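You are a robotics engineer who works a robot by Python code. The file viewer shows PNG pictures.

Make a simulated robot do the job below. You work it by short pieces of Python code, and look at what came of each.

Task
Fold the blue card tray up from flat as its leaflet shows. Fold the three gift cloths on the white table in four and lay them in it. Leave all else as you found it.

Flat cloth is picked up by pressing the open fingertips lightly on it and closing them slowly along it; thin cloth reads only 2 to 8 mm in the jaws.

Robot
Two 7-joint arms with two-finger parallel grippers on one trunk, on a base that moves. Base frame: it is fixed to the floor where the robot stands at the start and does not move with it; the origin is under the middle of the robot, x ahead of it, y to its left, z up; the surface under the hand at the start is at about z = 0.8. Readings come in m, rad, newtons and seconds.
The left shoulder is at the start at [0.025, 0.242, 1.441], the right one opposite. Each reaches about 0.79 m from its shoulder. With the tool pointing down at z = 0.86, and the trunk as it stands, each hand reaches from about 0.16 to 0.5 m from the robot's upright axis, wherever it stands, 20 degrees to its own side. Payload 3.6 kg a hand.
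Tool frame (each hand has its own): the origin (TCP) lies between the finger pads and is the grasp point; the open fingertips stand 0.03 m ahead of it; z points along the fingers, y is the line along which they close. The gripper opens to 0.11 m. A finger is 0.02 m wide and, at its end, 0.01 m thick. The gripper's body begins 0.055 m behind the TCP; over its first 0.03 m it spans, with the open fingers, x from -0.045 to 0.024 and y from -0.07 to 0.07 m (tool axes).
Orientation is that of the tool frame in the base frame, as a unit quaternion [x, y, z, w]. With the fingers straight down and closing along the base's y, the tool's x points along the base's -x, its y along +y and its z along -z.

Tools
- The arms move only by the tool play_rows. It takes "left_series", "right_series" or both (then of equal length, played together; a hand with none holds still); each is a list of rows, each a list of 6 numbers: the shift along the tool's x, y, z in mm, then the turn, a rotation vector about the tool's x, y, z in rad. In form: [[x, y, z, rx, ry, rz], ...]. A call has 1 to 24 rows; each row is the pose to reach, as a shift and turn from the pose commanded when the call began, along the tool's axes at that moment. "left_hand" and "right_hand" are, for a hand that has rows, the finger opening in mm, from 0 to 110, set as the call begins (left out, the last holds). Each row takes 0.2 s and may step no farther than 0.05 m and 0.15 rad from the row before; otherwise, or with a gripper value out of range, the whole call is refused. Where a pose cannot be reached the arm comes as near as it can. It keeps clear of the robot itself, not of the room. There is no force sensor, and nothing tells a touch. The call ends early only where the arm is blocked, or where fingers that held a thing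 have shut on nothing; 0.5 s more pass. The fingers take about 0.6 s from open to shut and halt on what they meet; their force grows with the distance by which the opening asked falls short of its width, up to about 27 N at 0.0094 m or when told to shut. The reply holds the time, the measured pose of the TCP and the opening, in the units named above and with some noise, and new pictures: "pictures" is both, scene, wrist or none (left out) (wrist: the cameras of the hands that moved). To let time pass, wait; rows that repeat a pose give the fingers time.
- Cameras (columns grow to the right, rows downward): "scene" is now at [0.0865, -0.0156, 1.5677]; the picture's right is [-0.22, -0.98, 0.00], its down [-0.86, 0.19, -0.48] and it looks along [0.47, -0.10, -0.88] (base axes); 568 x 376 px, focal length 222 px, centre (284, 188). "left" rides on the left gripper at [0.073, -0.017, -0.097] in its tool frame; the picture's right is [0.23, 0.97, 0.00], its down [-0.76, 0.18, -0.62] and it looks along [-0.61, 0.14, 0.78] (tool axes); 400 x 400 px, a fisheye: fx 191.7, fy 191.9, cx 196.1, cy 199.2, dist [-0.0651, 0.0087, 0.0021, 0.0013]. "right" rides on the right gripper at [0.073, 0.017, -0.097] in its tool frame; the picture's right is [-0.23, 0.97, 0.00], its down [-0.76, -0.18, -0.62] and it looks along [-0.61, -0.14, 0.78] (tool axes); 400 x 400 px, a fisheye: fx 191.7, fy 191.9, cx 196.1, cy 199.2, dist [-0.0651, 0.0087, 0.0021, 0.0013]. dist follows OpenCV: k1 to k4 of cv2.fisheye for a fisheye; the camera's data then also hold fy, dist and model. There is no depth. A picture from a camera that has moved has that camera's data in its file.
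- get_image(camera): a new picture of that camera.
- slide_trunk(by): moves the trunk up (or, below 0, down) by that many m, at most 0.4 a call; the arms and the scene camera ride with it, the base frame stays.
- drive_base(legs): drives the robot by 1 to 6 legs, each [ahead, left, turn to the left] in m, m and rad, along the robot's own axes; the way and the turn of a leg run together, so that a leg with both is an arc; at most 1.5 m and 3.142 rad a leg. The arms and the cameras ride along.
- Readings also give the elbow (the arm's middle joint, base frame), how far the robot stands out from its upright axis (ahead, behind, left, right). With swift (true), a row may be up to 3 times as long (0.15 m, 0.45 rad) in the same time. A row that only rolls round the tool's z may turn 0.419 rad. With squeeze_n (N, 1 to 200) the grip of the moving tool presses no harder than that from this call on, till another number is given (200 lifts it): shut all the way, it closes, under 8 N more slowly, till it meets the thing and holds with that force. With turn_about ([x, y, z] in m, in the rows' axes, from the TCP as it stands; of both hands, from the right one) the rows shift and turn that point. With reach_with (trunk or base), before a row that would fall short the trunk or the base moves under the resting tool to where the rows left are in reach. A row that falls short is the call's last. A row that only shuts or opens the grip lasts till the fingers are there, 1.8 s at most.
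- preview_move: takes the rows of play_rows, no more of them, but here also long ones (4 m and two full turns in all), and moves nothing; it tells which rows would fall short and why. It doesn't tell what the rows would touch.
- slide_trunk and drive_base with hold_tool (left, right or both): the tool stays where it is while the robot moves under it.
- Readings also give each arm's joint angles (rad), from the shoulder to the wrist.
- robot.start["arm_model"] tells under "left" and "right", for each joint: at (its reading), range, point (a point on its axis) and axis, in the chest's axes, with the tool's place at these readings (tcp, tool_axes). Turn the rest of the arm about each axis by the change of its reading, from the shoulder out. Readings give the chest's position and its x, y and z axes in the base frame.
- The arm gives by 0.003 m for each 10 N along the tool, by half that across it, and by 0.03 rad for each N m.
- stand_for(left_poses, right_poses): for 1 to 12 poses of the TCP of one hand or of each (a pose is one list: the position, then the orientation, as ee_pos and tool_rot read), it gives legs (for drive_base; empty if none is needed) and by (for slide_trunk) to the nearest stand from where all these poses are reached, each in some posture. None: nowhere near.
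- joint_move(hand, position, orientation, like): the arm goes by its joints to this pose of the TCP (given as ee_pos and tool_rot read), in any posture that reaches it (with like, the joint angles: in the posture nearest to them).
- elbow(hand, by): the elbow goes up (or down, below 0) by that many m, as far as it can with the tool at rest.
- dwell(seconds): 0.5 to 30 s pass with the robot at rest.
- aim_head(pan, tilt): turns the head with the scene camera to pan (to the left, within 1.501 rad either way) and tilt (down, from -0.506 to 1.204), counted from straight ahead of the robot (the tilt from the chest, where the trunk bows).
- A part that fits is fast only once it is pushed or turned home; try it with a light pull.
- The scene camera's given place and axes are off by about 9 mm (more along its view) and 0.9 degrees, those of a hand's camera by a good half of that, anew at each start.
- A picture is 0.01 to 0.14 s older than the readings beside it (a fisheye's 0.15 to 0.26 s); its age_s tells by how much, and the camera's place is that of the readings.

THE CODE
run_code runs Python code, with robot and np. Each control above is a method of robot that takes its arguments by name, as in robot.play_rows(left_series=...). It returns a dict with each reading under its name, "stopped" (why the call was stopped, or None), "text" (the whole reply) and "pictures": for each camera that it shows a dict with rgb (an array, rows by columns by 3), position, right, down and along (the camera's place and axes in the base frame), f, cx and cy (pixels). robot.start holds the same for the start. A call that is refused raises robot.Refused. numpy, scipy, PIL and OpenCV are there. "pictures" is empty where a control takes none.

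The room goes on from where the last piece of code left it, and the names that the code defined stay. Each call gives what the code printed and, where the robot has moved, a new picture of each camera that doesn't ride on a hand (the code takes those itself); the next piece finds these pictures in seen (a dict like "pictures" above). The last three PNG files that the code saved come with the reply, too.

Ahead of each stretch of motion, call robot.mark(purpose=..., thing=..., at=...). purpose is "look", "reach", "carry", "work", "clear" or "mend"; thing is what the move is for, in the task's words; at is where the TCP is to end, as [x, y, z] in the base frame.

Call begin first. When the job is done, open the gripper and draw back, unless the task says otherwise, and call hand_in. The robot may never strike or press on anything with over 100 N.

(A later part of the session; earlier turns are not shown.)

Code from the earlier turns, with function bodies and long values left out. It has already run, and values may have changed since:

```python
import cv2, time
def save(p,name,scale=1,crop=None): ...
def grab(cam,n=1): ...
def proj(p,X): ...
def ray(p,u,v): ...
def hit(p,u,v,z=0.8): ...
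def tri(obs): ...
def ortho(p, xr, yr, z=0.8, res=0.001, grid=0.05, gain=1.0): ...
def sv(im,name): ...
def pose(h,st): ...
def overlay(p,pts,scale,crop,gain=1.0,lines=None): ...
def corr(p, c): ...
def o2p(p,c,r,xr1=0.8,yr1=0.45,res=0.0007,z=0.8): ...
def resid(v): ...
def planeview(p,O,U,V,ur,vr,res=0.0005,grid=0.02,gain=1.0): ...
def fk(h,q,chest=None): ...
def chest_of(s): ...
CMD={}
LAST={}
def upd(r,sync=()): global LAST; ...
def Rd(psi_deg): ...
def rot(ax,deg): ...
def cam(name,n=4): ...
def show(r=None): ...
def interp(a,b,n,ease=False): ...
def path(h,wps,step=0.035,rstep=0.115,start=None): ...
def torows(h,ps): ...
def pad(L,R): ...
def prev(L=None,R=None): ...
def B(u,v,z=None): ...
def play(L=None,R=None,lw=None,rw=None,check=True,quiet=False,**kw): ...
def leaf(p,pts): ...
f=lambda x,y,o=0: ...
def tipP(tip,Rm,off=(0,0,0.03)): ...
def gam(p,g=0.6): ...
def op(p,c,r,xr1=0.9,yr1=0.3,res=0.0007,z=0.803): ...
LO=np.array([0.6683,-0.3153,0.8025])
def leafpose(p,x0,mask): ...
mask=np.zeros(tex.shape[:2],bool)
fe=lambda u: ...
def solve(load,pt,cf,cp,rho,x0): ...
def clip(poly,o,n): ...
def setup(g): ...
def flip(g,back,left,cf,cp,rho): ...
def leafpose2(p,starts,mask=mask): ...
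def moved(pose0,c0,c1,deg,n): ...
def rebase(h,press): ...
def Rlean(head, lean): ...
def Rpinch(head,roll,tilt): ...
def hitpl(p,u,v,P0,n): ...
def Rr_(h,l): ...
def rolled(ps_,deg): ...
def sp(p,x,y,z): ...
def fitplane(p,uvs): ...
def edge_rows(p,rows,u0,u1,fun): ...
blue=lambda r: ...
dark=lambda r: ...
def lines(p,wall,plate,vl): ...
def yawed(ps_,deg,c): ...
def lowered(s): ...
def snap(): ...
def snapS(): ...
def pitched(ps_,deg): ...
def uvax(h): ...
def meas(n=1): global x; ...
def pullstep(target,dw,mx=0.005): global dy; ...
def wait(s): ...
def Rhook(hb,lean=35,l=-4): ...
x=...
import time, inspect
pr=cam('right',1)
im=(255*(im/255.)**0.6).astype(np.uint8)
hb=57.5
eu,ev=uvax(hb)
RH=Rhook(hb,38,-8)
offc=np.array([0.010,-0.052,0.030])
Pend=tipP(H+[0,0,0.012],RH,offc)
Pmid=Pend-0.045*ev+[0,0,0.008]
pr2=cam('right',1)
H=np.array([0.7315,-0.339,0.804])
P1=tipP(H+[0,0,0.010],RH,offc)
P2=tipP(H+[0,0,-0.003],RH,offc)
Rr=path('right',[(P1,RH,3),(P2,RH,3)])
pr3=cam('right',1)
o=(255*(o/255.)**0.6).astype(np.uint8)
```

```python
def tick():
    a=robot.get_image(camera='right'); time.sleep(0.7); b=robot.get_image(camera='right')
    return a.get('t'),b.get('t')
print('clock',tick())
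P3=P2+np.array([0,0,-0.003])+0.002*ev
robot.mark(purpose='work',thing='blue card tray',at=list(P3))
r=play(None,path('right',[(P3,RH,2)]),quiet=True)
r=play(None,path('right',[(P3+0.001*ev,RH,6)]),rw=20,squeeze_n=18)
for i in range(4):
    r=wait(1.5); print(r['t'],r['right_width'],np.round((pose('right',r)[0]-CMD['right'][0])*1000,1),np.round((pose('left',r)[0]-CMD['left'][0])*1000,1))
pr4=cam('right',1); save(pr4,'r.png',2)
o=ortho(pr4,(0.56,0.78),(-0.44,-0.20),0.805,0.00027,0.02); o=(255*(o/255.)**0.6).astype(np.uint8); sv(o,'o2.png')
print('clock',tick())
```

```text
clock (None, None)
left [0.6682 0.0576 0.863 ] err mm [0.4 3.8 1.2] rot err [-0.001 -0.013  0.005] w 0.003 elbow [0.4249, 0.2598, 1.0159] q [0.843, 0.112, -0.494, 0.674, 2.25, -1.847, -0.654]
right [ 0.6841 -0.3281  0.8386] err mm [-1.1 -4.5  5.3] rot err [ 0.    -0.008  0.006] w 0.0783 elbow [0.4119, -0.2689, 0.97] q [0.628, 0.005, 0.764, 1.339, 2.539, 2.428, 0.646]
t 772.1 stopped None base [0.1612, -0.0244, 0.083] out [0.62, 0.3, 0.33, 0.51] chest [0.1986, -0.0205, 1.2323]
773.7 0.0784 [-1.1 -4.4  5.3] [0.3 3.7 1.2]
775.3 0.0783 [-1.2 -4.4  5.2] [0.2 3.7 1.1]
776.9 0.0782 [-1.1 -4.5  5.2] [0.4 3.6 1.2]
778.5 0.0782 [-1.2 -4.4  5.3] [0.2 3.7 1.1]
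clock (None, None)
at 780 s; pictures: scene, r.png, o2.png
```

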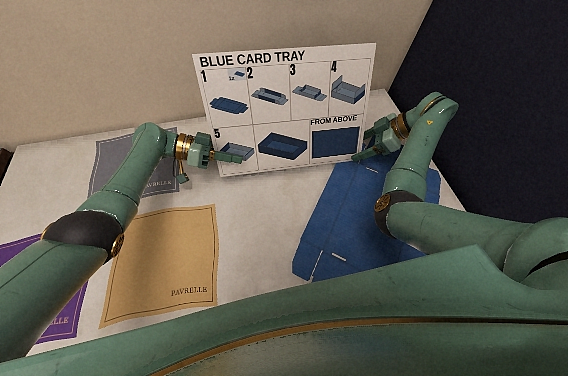

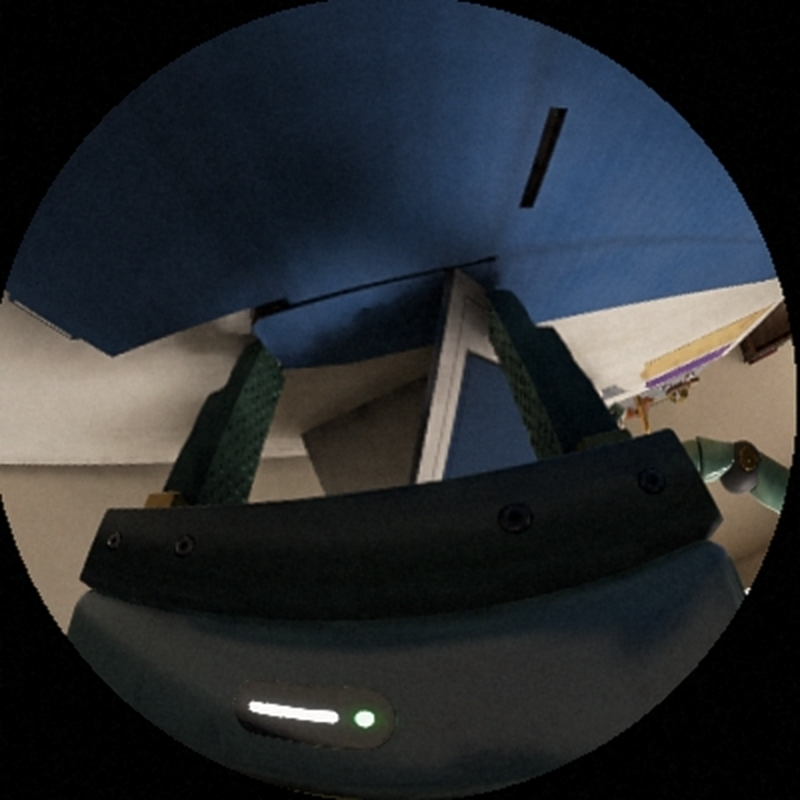

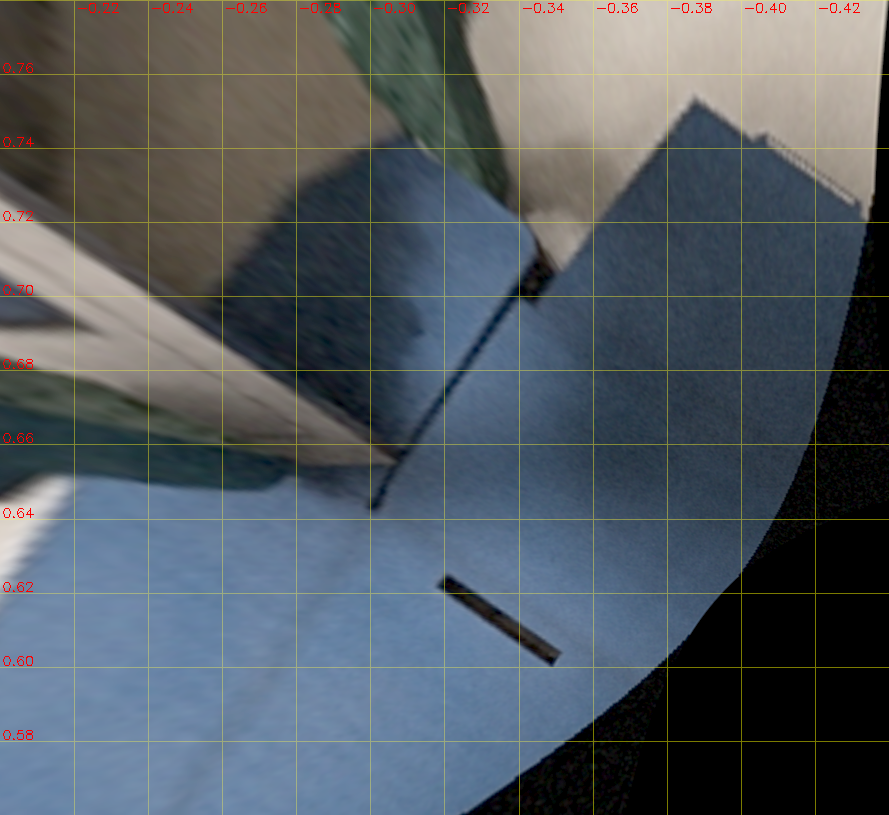

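```python
def log(n,dt):
    for i in range(n):
        t0=time.time(); r=wait(dt); print(r['t'],r['right_width'],np.round((pose('right',r)[0]-CMD['right'][0])*1000,1),np.round((pose('left',r)[0]-CMD['left'][0])*1000,1),'real %.1f'%(time.time()-t0))
def look(name='right',box=((0.56,0.78),(-0.44,-0.20)),z=0.805):
    p_=cam(name,1); save(p_,'r.png',2)
    o=ortho(p_,box[0],box[1],z,0.00027,0.02); o=(255*(o/255.)**0.6).astype(np.uint8); sv(o,'o2.png'); return p_
log(6,5)
pr5=look()
```

```text
788.4 0.0784 [-0.6 -4.6  5.3] [0.4 3.4 1.1] real 25.4
793.5 0.0785 [-0.6 -4.6  5.4] [0.4 3.4 1. ] real 17.1
798.5 0.0787 [-0.6 -4.8  5.3] [0.3 3.3 1. ] real 16.1
803.6 0.0787 [-0.6 -4.9  5.3] [0.4 3.5 0.8] real 15.4
808.8 0.079 [-0.5 -5.   5.3] [0.5 3.5 0.8] real 15.6
813.9 0.0792 [-0.5 -5.1  5.3] [0.4 3.5 0.7] real 15.7
at 814 s; pictures: scene, r.png, o2.png
```

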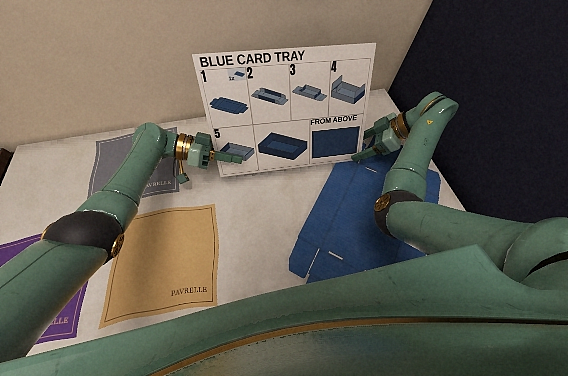

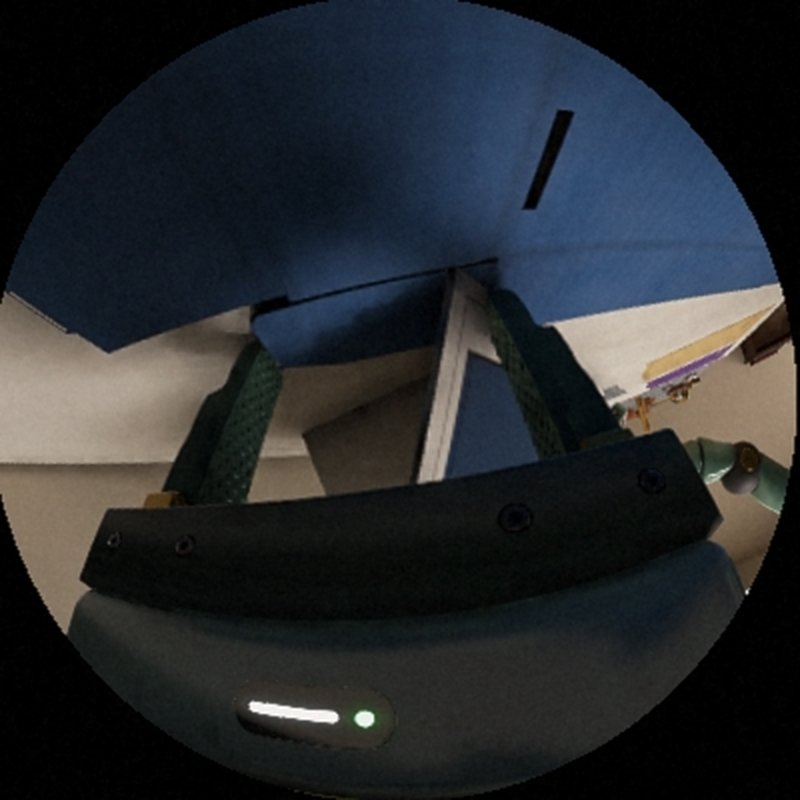

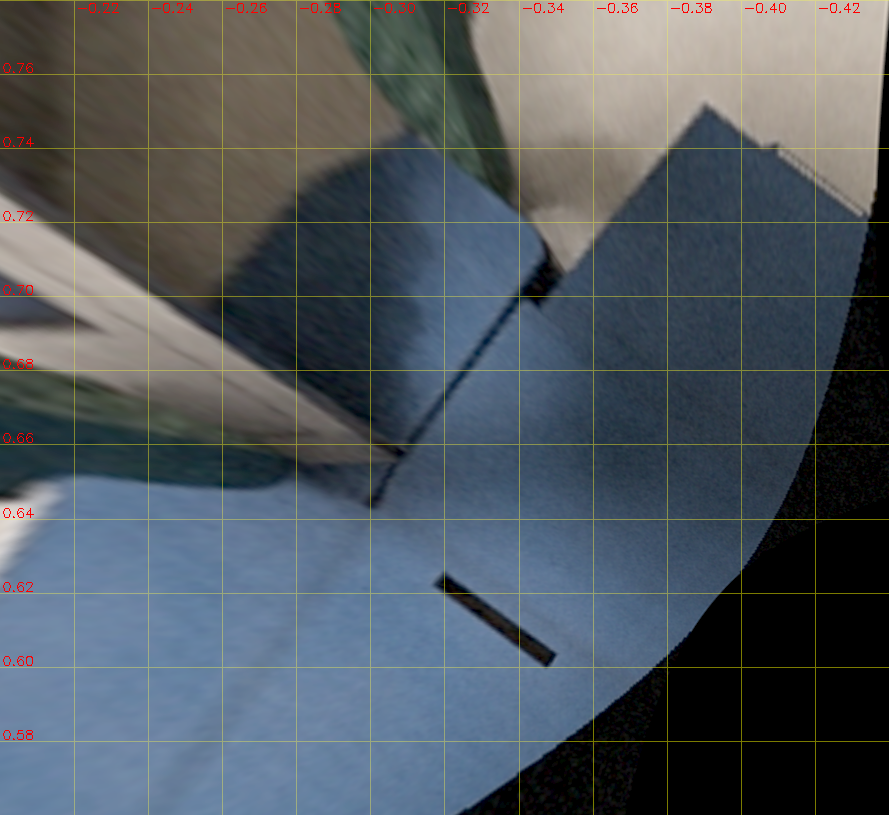

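```python
Jc=np.array([0.660,-0.288,0.82])
robot.mark(purpose='work',thing='blue card tray',at=list(CMD['right'][0]))
def st_(): 
    r=LAST; print(r['t'],r['right_width'],np.round((pose('right',r)[0]-CMD['right'][0])*1000,1),np.round((pose('left',r)[0]-CMD['left'][0])*1000,1))
P,Rm=CMD['right']
play(None,path('right',[(P+[0,0,-0.001],Rm,2)]),quiet=True,squeeze_n=24,rw=10); st_()
for k in range(3):
    q=yawed(CMD['right'],2.0,Jc)
    play(None,path('right',[(q[0],q[1],8)]),quiet=True); st_()
    wait(2); st_()
pr6=look()
```

```text
819.6 0.0791 [-0.  -5.3  6.6] [0.3 3.6 0.7]
821.9 0.0791 [-0.  -5.9  6.7] [0.3 3.8 0.6]
824.0 0.0783 [-0.1 -6.4  6.5] [0.4 4.7 0.8]
825.8 0.0775 [-0.5 -6.4  7.3] [0.3 5.8 0.8]
827.9 0.0773 [-0.7 -6.5  7.4] [0.2 6.2 0.9]
830.0 0.0763 [ 0.2 -7.   8.7] [0.4 6.7 1.3]
832.1 0.0765 [ 0.1 -7.2  8.7] [0.4 6.8 1.1]
at 832 s; pictures: scene, r.png, o2.png
```

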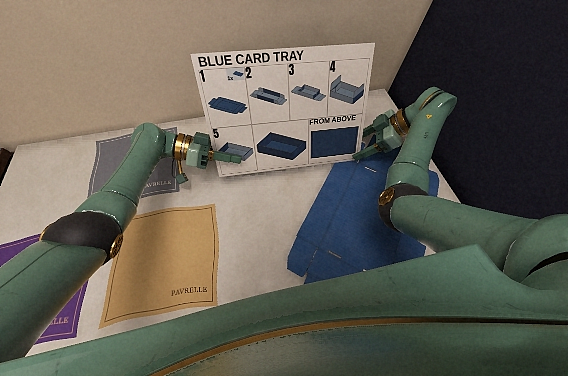

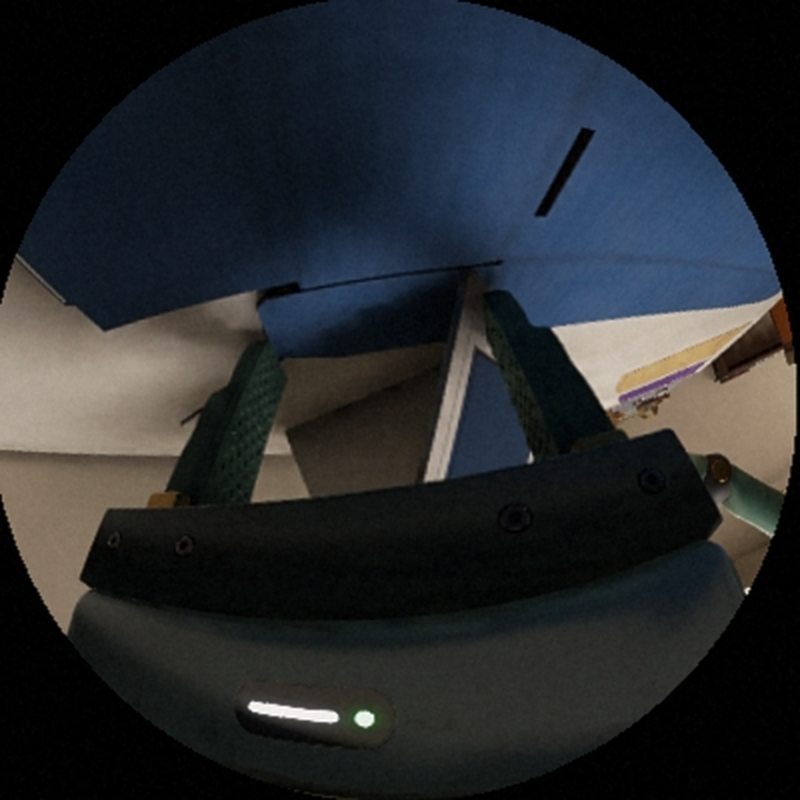

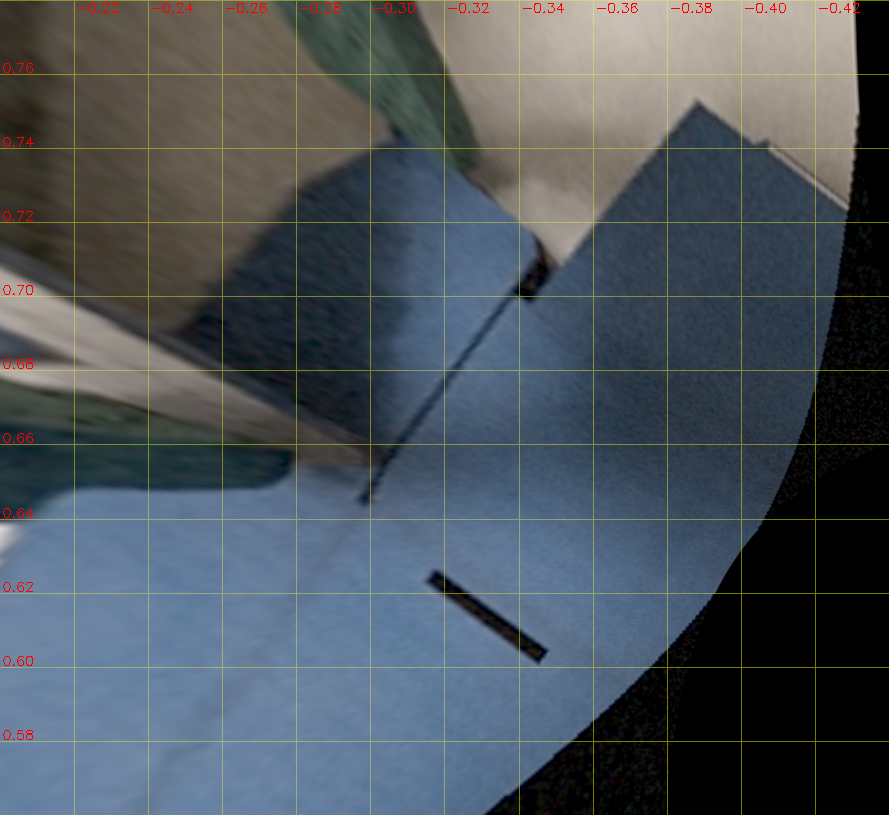

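```python
def ang(n=2):
    p_,hb_,hl_,n_=meas(n); print('blank %.2f leaflet %.2f gamma %.2f'%(hb_,hl_,hb_-hl_),n_); return hb_,hl_
ang()
log(3,10)
ang()
pr7=look()
```

```text
blank 53.17 leaflet 1.49 gamma 51.68 60
845.8 0.0772 [ 0.9 -7.8  9.9] [1.  7.6 1.7] real 36.0
!! stopped (right hand): the arm was blocked; the commanded pose is now the measured one
left [0.6707 0.0581 0.863 ] err mm [2.9 4.3 1.2] rot err [-0.018 -0.016  0.039] w 0.003 elbow [0.4197, 0.264, 1.01] q [0.817, 0.124, -0.478, 0.714, 2.244, -1.81, -0.656]
right [ 0.69   -0.3274  0.8434] err mm [ 1.2 -6.6 11.1] rot err [-0.002 -0.025 -0.004] w 0.0605 elbow [0.421, -0.277, 0.976] q [0.661, 0.035, 0.74, 1.281, 2.503, 2.48, 0.536]
t 852.2 stopped stopped (right hand): the arm was blocked; the commanded pose is now the measured one base [0.1614, -0.0244, 0.083] out [0.61, 0.3, 0.34, 0.52] chest [0.1996, -0.0209, 1.2317]
Traceback (most recent call last):
  File "code120", line 4, in <module>
    log(3,10)
    ~~~^^^^^^
  File "code118", line 3, in log
    t0=time.time(); r=wait(dt); print(r['t'],r['right_width'],np.round((pose('right',r)[0]-CMD['right'][0])*1000,1),np.round((pose('left',r)[0]-CMD['left'][0])*1000,1),'real %.1f'%(time.time()-t0))
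                      ~~~~^^^^
  File "code104", line 4, in wait
    if r['stopped']: print('!!',r['stopped']); show(); raise RuntimeError('stopped')
                                                       ^^^^^^^^^^^^^^^^^^^^^^^^^^^^^
RuntimeError: stopped
at 852 s; pictures: scene
```

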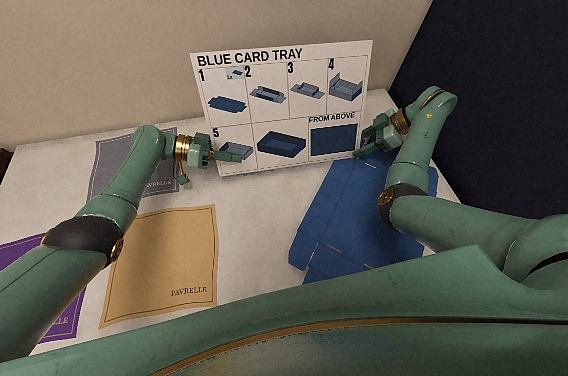

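```python
pr8=look()
ang()
print({k:v for k,v in robot.get_image(camera='right').items() if k not in('pictures',)})
```

```text
blank 52.84 leaflet 2.36 gamma 50.48 63
{'stopped': None, 'text': 'taken', 'taken': ''}
at 857 s; pictures: r.png, o2.png
```

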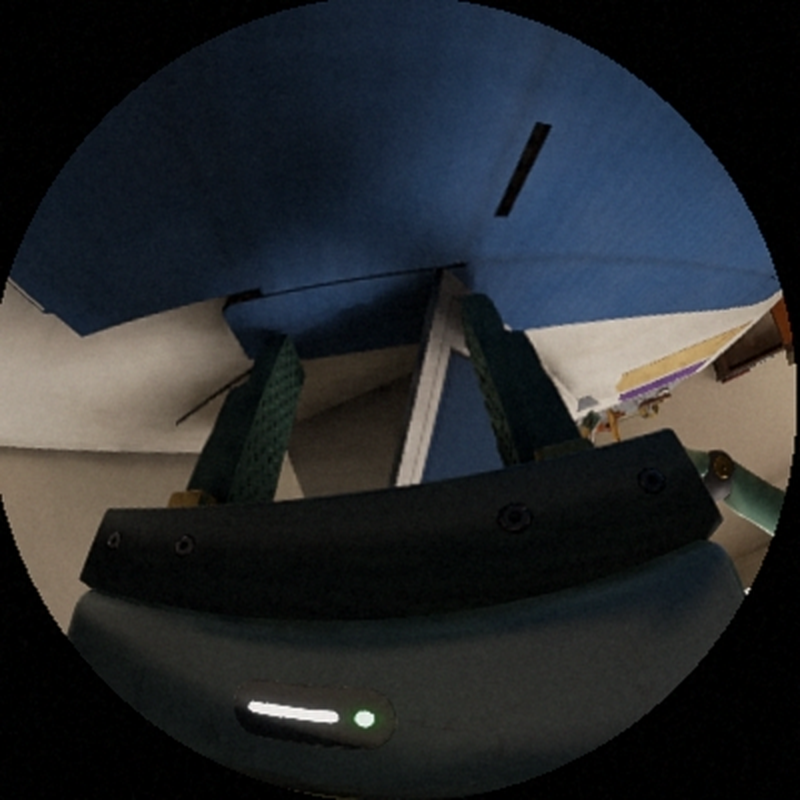

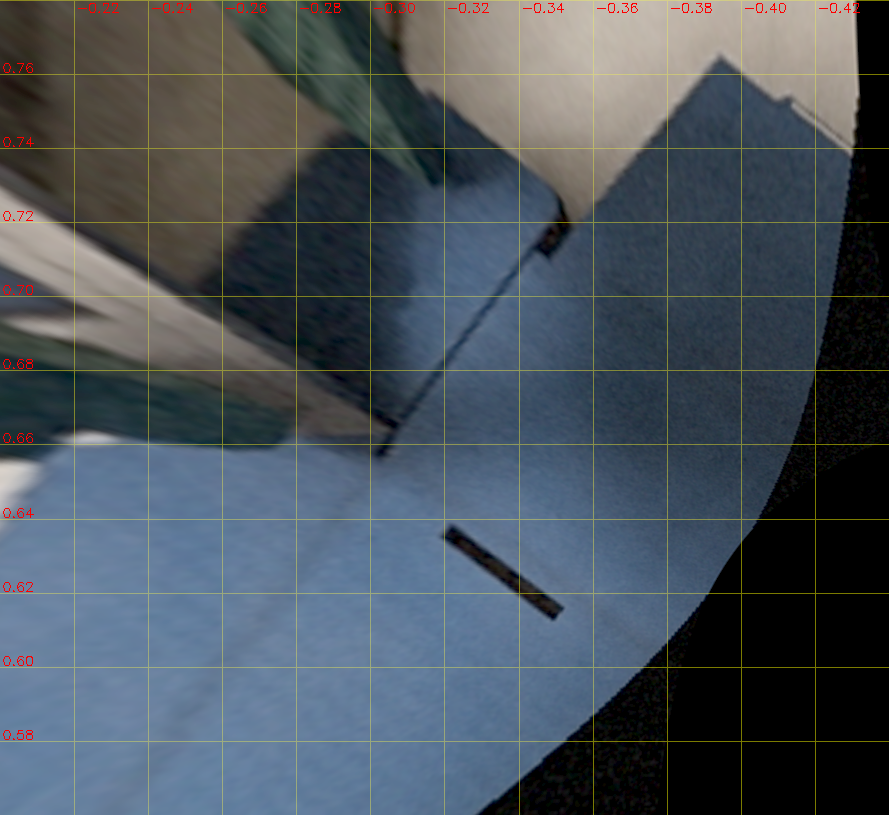

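```python
r=robot.dwell(seconds=1.0); upd(r); print(r['stopped']); 
old=dict(CMD); upd(r,('left','right'))
show()
print('left cmd before',old['left'][0],'right',old['right'][0])
def zoom(p_,name='z.png',box=(110,290,100,200),s=6):
    im=p_['rgb'][box[2]:box[3],box[0]:box[1]]
    im=cv2.resize(im,None,fx=s,fy=s,interpolation=cv2.INTER_CUBIC)
    sv((255*(im/255.)**0.55).astype(np.uint8),name)
pr9=cam('right',2); zoom(pr9)
r=robot.dwell(seconds=1.0); upd(r); show()
```

```text
None
left [0.6699 0.0575 0.8628] err mm [0. 0. 0.] rot err [0. 0. 0.] w 0.003 elbow [0.4209, 0.2631, 1.0109] q [0.822, 0.119, -0.48, 0.702, 2.246, -1.817, -0.66]
right [ 0.6895 -0.3273  0.8433] err mm [0. 0. 0.] rot err [0. 0. 0.] w 0.0606 elbow [0.421, -0.276, 0.9759] q [0.66, 0.031, 0.742, 1.285, 2.501, 2.477, 0.536]
t 860.7 stopped None base [0.1612, -0.0244, 0.083] out [0.61, 0.3, 0.34, 0.52] chest [0.1991, -0.0208, 1.232]
left cmd before [0.6678 0.0538 0.8618] right [ 0.6888 -0.3208  0.8323]
left [0.6699 0.0574 0.8628] err mm [ 0.  -0.1  0. ] rot err [-0.001 -0.     0.002] w 0.003 elbow [0.421, 0.2621, 1.011] q [0.822, 0.119, -0.48, 0.702, 2.248, -1.817, -0.66]
right [ 0.6894 -0.3273  0.8433] err mm [-0.1  0.   0. ] rot err [-0.001  0.001  0.003] w 0.0604 elbow [0.421, -0.276, 0.9759] q [0.66, 0.031, 0.742, 1.285, 2.501, 2.477, 0.538]
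t 862.2 stopped None base [0.1612, -0.0244, 0.083] out [0.61, 0.3, 0.34, 0.52] chest [0.199, -0.0208, 1.232]
at 862 s; pictures: scene, z.png
```

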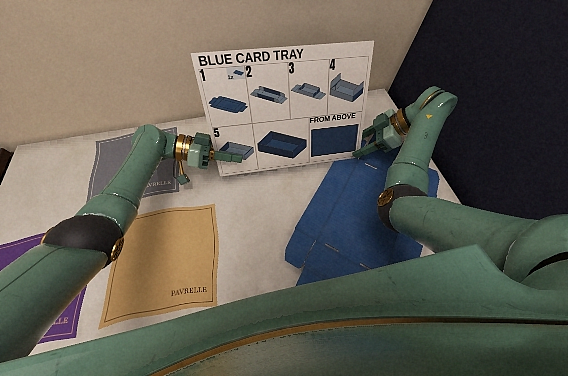

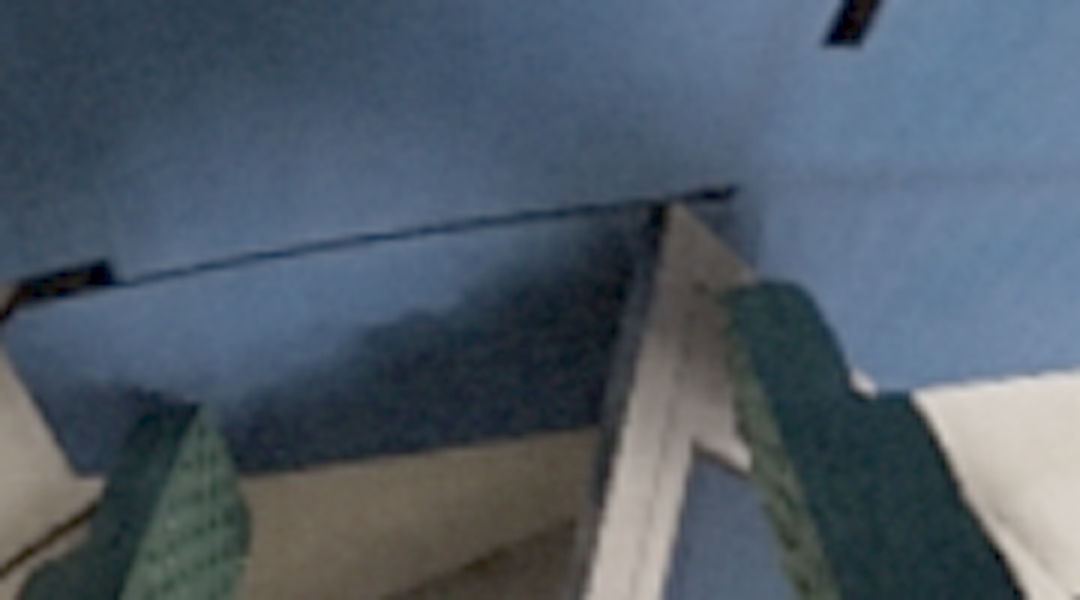

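```python
P,Rm=CMD['right']
RH2=Rhook(57.5,38,-8)
Pobs=np.array([0.660,-0.345,0.856])
robot.mark(purpose='clear',thing='blue card tray',at=list(Pobs))
play(None,path('right',[(P+np.array([-0.004,-0.003,0.006]),Rm,2),(Pobs,RH2,4)]),rw=104,squeeze_n=200)
pa=look(); zoom(pa)
ang()
```

```text
left [0.6703 0.057  0.8625] err mm [ 0.4 -0.5 -0.3] rot err [ 0.002  0.    -0.001] w 0.003 elbow [0.4211, 0.262, 1.0119] q [0.824, 0.119, -0.482, 0.703, 2.246, -1.819, -0.66]
right [ 0.6604 -0.3443  0.8545] err mm [ 0.4  0.7 -1.5] rot err [-0.001  0.008  0.005] w 0.1037 elbow [0.3949, -0.2818, 0.9599] q [0.56, 0.045, 0.73, 1.456, 2.478, 2.625, 0.557]
t 864.1 stopped None base [0.1612, -0.0244, 0.083] out [0.61, 0.3, 0.34, 0.52] chest [0.1998, -0.0212, 1.2321]
blank 51.24 leaflet 2.22 gamma 49.02 59
at 866 s; pictures: scene, r.png, o2.png, z.png
```

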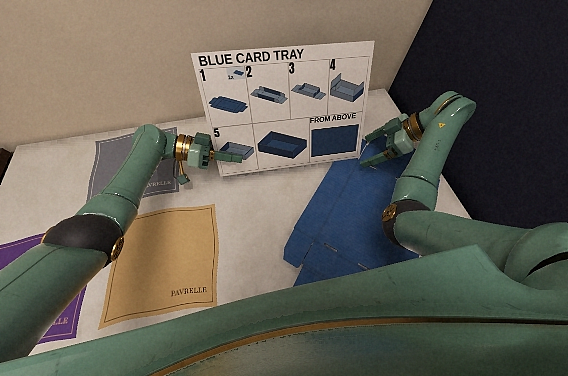

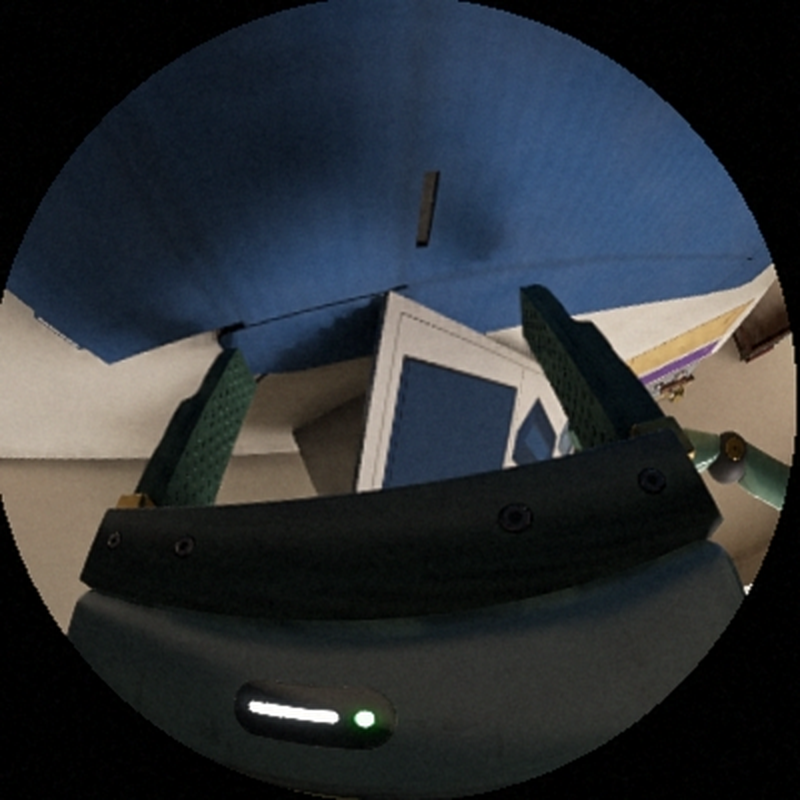

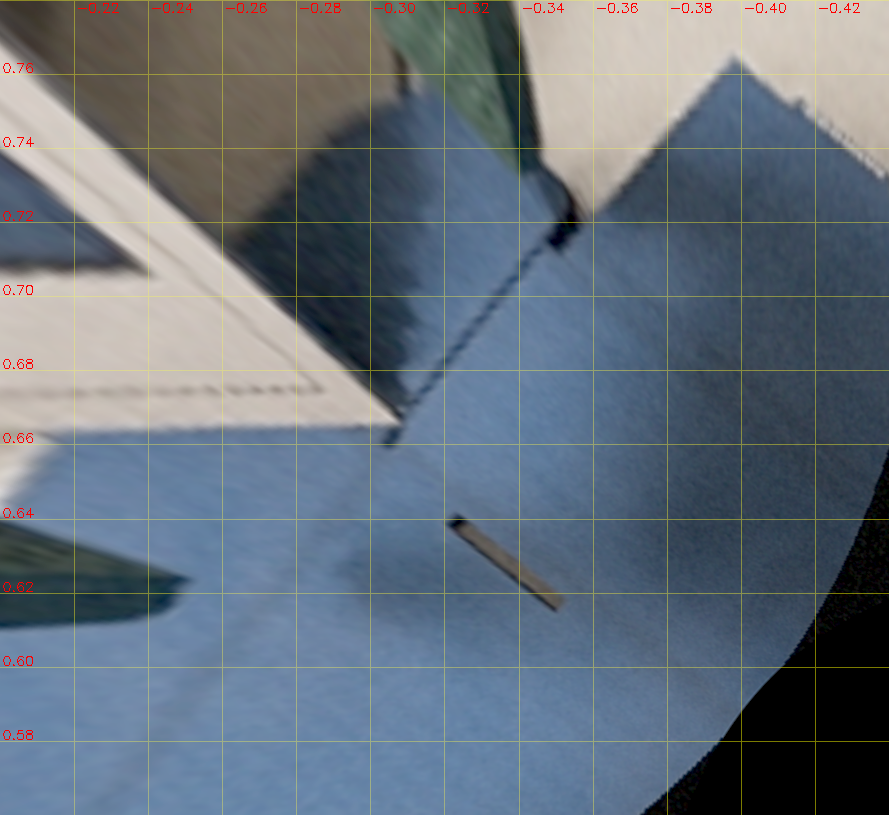

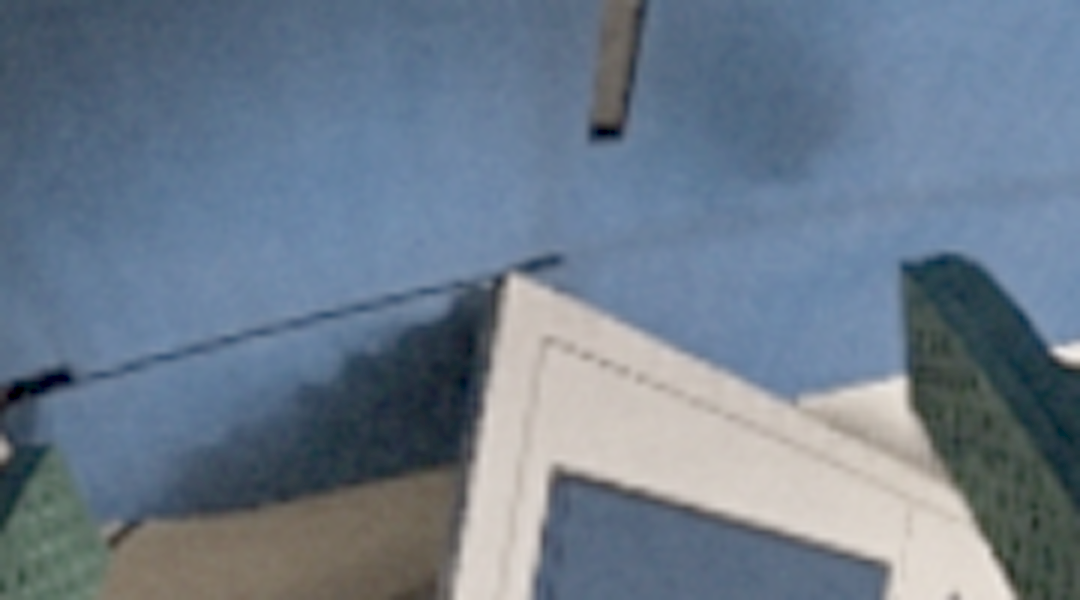

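```python
def crop(p_,c=(0.66,-0.305),half=0.045,z=0.805,res=0.00025):
    o=ortho(p_,(c[0]-half,c[0]+half),(c[1]-half,c[1]+half),z,res,0.01); return (255*(o/255.)**0.6).astype(np.uint8)
ims=[]
for i in range(6):
    r=wait(4 if i else 0.5)
    p_=cam('right',1); ims.append(crop(p_)); print(r['t'],np.round((pose('left',r)[0]-CMD['left'][0])*1000,1),r['left_width'])
    if i in(0,5): ang(1)
sv(np.vstack([np.hstack(ims[:3]),np.hstack(ims[3:])]),'seq.png')
```

```text
869.1 [ 0.3 -0.5 -0.4] 0.003
blank 50.53 leaflet 2.23 gamma 48.30 63
873.5 [ 0.2 -0.4 -0.3] 0.003
877.6 [ 0.3 -0.5 -0.2] 0.003
881.9 [ 0.2 -0.4 -0.3] 0.003
886.1 [ 0.3 -0.5 -0.3] 0.003
890.4 [ 0.2 -0.5 -0.3] 0.003
blank 47.62 leaflet 2.18 gamma 45.45 62
at 891 s; pictures: scene, seq.png
```

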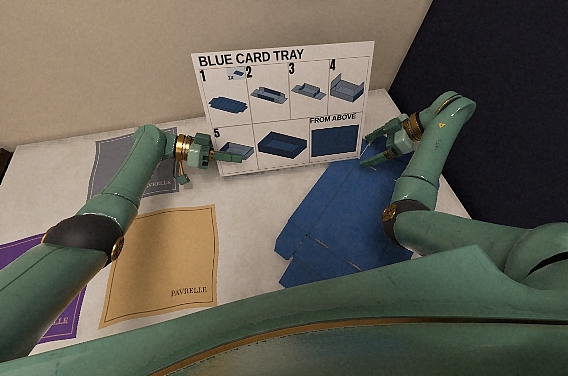

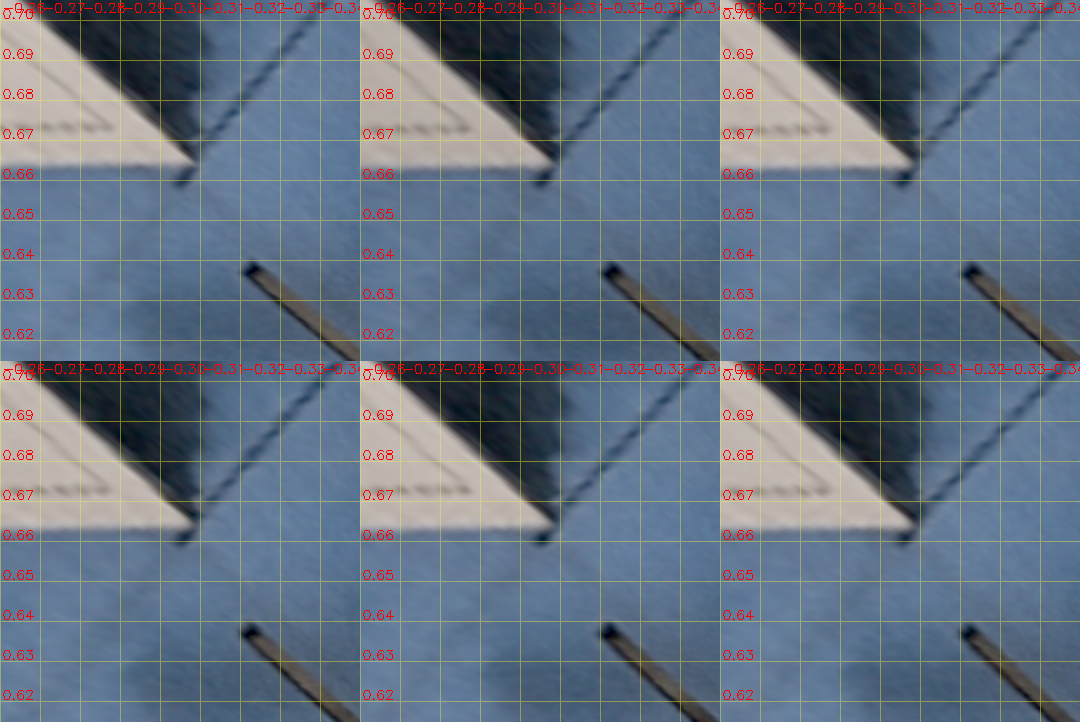

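```python
def torows_abs(h,poses): return torows(h,poses)
import itertools
res=[]
for tip in ([0.415,-0.093,0.803],):
    for hb_,lean in ((0,-20),(20,-20),(40,-20),(60,0),(90,0),(120,20),(150,20),(90,20),(60,20)):
        Rm=Rhook(hb_,lean,0); Pt=tipP(tip,Rm)
        try:
            t=robot.preview_move(right_series=torows('right',[(np.array([0.55,-0.25,0.90]),CMD['right'][1]),(Pt+[0,0,0.04],Rm),(Pt,Rm)]))['text']
        except Exception as e: t=str(e)
        print(hb_,lean,t[:200])
```

```text
0 -20 right hand would fall short: row 2 (row 2: joint 6, 7 at its end (1 is at the shoulder); short by 0.021 m and 0.14 rad; another posture of the arm reaches the last pose; with reach_with the robot look
20 -20 every row is in reach
40 -20 right hand would fall short: row 2 (row 2: joint 5, 6 at its end (1 is at the shoulder); short by 0.005 m and 0.035 rad; another posture of the arm reaches the last pose; with reach_with the robot loo
60 0 every row is in reach
90 0 every row is in reach
120 20 every row is in reach
150 20 every row is in reach
90 20 every row is in reach
60 20 right hand would fall short: row 2 (row 2: the arm would meet the robot's body; short by 0.143 m and 0.244 rad; another posture of the arm reaches the last pose; with reach_with the robot looks for a
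at 895 s; pictures: scene
```

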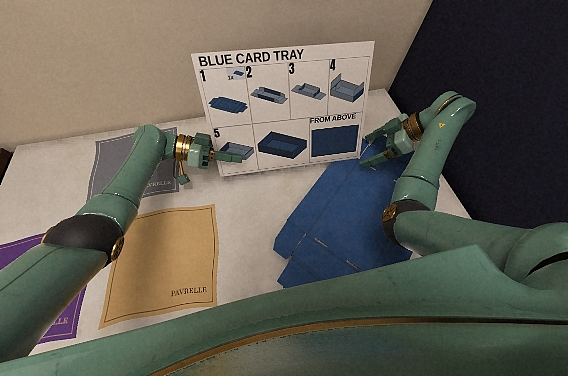

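```python
def meas2(n=2,quiet=False):
    global x
    p_=cam('scene',n); xx,e=leafpose(p_,x[:6],mask); x=xx
    B=LO+x[:3]; hl=3.8+np.degrees(x[5])
    # far wall outer edge: sample along predicted line
    global HB
    hb_=HB
    for it in range(2):
        eu,ev=uvax(hb_); pts=[]
        us=np.arange(-0.27,-0.085,0.003); vs=np.arange(0.02,0.11,0.0005)
        Pg=np.array([B[0],B[1],0.803])+us[:,None,None]*eu+vs[None,:,None]*ev
        uv=proj(p_,Pg).astype(np.float32); im=cv2.remap(p_['rgb'],uv[...,0],uv[...,1],cv2.INTER_LINEAR).astype(float)
        bl=(im[...,2]-im[...,0])/(im.sum(2)+10)
        for i,s in enumerate(bl):
            k=len(s)-1-np.argmax(s[::-1]>0.06)
            if 6<k<len(s)-8 and im[i,k-6,2]>im[i,k-6,1]+8 and im[i,k+7].mean()>90 and im[i,k+7,0]>im[i,k+7,1]:
                pts.append((us[i],vs[k]+0.0005*(s[k]-0.06)/(s[k]-s[k+1])))
        pts=np.array(pts)
        for _ in range(3):
            c=np.polyfit(pts[:,0],pts[:,1],1); e_=np.abs(np.polyval(c,pts[:,0])-pts[:,1]); pts=pts[e_<=max(2.5*np.median(e_),3e-4)]
        hb_+=np.degrees(np.arctan(c[0]))
    HB=hb_; vB=147-c[1]*1000
    eu,ev=uvax(hb_)
    us=np.arange(-0.075,0.03,0.0005); vs=np.arange(-0.05,-0.032,0.001)-(vB-87)/1000
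    Pg=np.array([B[0],B[1],0.803])+us[:,None,None]*eu+vs[None,:,None]*ev
    uv=proj(p_,Pg).astype(np.float32); im=cv2.remap(p_['rgb'],uv[...,0],uv[...,1],cv2.INTER_LINEAR).astype(float)
    s=((im[...,0]-im[...,2])/(im.sum(2)+10)).mean(1); s=s-np.median(s); k=np.argmax(s); w=np.clip(s[max(0,k-10):k+11]-0.25*s[k],0,None); u0=(w*us[max(0,k-10):k+11]).sum()/w.sum()
    uB=141-u0*1000
    if not quiet: print('t %.0f blank %.2f leaflet %.2f gamma %.2f | B world %.4f %.4f %.4f | uB %.1f vB %.1f (n %d, slot %.2f)'%(LAST['t'],hb_,hl,hb_-hl,B[0],B[1],B[2],uB,vB,len(pts),s[k]))
    return dict(p=p_,hb=hb_,hl=hl,B=B,uB=uB,vB=vB)
HB=47.0
print(LO)
m=meas2(); m=meas2()
pa=cam('right',1); sv(crop(pa,half=0.06,res=0.00015),'c.png')
```

```text
[ 0.6683 -0.3153  0.8025]
t 890 blank 44.99 leaflet 2.15 gamma 42.85 | B world 0.6570 -0.3180 0.8018 | uB 122.5 vB 88.5 (n 60, slot 0.20)
t 890 blank 45.05 leaflet 2.14 gamma 42.92 | B world 0.6570 -0.3180 0.8018 | uB 114.0 vB 88.3 (n 58, slot 0.19)
at 898 s; pictures: c.png
```

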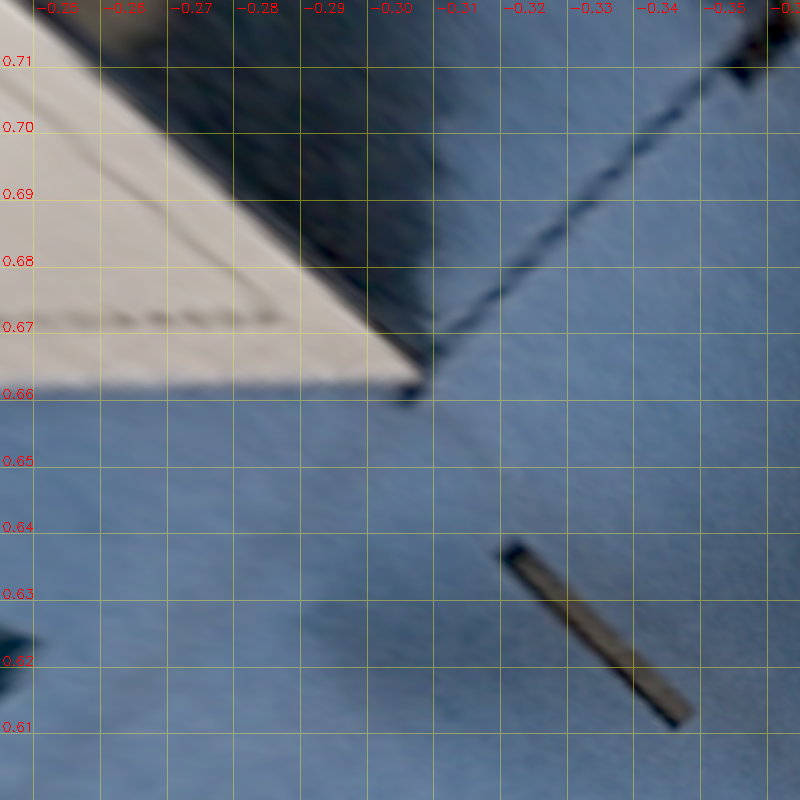

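```python
RP=Rhook(95,15,0)
Bw=np.array([0.660,-0.313,0.86])
tip=np.array([0.415,-0.105,0.803])
Pp=tipP(tip,RP)+[0,0,0.035]
Rr=path('right',[(np.array([0.615,-0.385,0.875]),None,3),(np.array([0.52,-0.28,0.885]),Rhook(80,25,-3),4),(Pp,RP,6)])
L=[CMD['left']]*3+[yawed(CMD['left'],a,Bw) for a in np.linspace(1,10,10)]
print(len(Rr),len(L),prev(L,Rr))
robot.mark(purpose='reach',thing='blue card tray',at=list(Pp))
play(L[:3],Rr[:3],quiet=True)
play(L[3:],Rr[3:],rw=30)
HB=54; m=meas2(); save(m['p'],'s.png',2)
```

```text
14 13 every row is in reach
left [0.6065 0.0533 0.8632] err mm [ 1.1 -0.3  0.4] rot err [ 0.002  0.002 -0.002] w 0.003 elbow [0.32, 0.3021, 0.9509] q [0.447, 0.271, -0.443, 1.351, 2.073, -1.511, -0.487]
right [ 0.4143 -0.1127  0.8672] err mm [-1.4  0.   0.2] rot err [-0.001  0.002  0.003] w 0.0304 elbow [0.19, -0.282, 0.9211] q [-0.134, 0.093, -0.401, 2.4, 2.218, 2.735, 0.918]
t 904.8 stopped None base [0.1613, -0.0244, 0.083] out [0.52, 0.3, 0.38, 0.32] chest [0.1998, -0.0212, 1.2316]
t 905 blank 55.43 leaflet 12.21 gamma 43.22 | B world 0.6581 -0.3185 0.8029 | uB 213.5 vB 87.0 (n 27, slot 0.22)
at 905 s; pictures: scene, s.png
```

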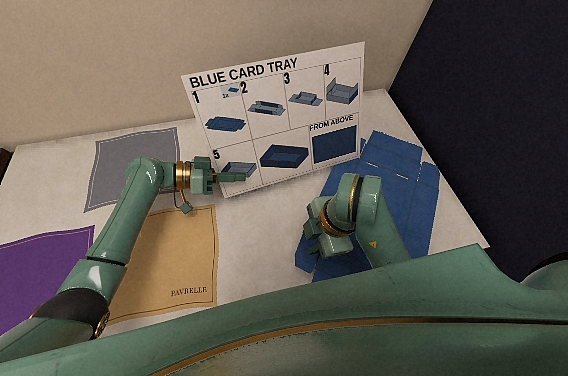

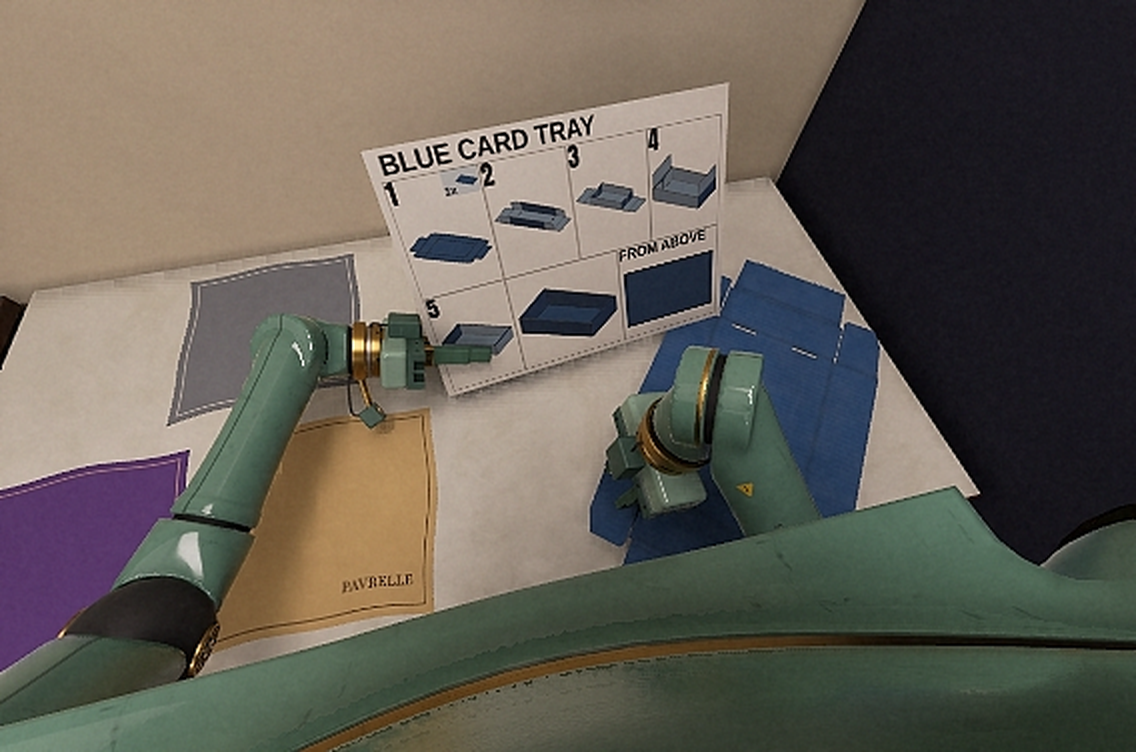

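```python
def meas3(n=2,quiet=False):
    global x,HB
    p_=cam('scene',n); xx,e=leafpose(p_,x[:6],mask); x=xx
    B=LO+x[:3]; hl=3.8+np.degrees(x[5]); B0=np.array([B[0],B[1],0.803])
    def samp(us,vs,hb_):
        eu,ev=uvax(hb_); Pg=B0+us[:,None,None]*eu+vs[None,:,None]*ev
        uv=proj(p_,Pg).astype(np.float32); im=cv2.remap(p_['rgb'],uv[...,0],uv[...,1],cv2.INTER_LINEAR).astype(float)
        return (im[...,2]-im[...,0])/(im.sum(2)+10)
    hb_=HB
    for it in range(2):
        # near wall's outer edge gives heading and vB
        us=np.arange(-0.22,-0.01,0.003); vs=np.arange(-0.275,-0.195,0.0005); bl=samp(us,vs,hb_); pts=[]
        for i,s in enumerate(bl):
            k=np.argmax(s>0.07)
            if 8<k<len(s)-8 and s[k+6]>0.12 and s[k-8]<0.0: pts.append((us[i],vs[k-1]+0.0005*(0.07-s[k-1])/(s[k]-s[k-1])))
        pts=np.array(pts)
        for _ in range(3):
            c=np.polyfit(pts[:,0],pts[:,1],1); e_=np.abs(np.polyval(c,pts[:,0])-pts[:,1]); pts=pts[e_<=max(2.5*np.median(e_),3e-4)]
        hb_+=np.degrees(np.arctan(c[0]))
    HB=hb_; vB=-147-c[1]*1000; out=[]
    for vc in (45,-45):
        us=np.arange(-0.06,0.025,0.0005); vs=(vc-vB)/1000+np.arange(-0.009,0.0095,0.001)
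        s=-samp(us,vs,hb_).mean(1); s=s-np.median(s); k=np.argmax(s); sl=slice(max(0,k-10),k+11); w=np.clip(s[sl]-0.25*s[k],0,None)
        out.append(141-1000*(w*us[sl]).sum()/w.sum())
    if not quiet: print('t %.0f blank %.2f leaflet %.2f gamma %.2f | B %.4f %.4f %.4f | uB %.1f %.1f vB %.1f (n %d)'%(LAST['t'],hb_,hl,hb_-hl,B[0],B[1],B[2],out[0],out[1],vB,len(pts)))
    return dict(p=p_,hb=hb_,hl=hl,B=B,uB=out,vB=vB)
m=meas3(); m=meas3()
sv(ortho(m['p'],(0.28,0.78),(-0.60,0.05),0.803,0.0007,0.05),'o.png')
pa=cam('right',1); save(pa,'r.png',2)
```

```text
t 905 blank 55.17 leaflet 12.14 gamma 43.03 | B 0.6579 -0.3188 0.8026 | uB 198.6 153.6 vB 86.1 (n 62)
t 905 blank 55.14 leaflet 12.14 gamma 42.99 | B 0.6579 -0.3188 0.8027 | uB 198.6 153.5 vB 86.2 (n 65)
at 909 s; pictures: o.png, r.png
```

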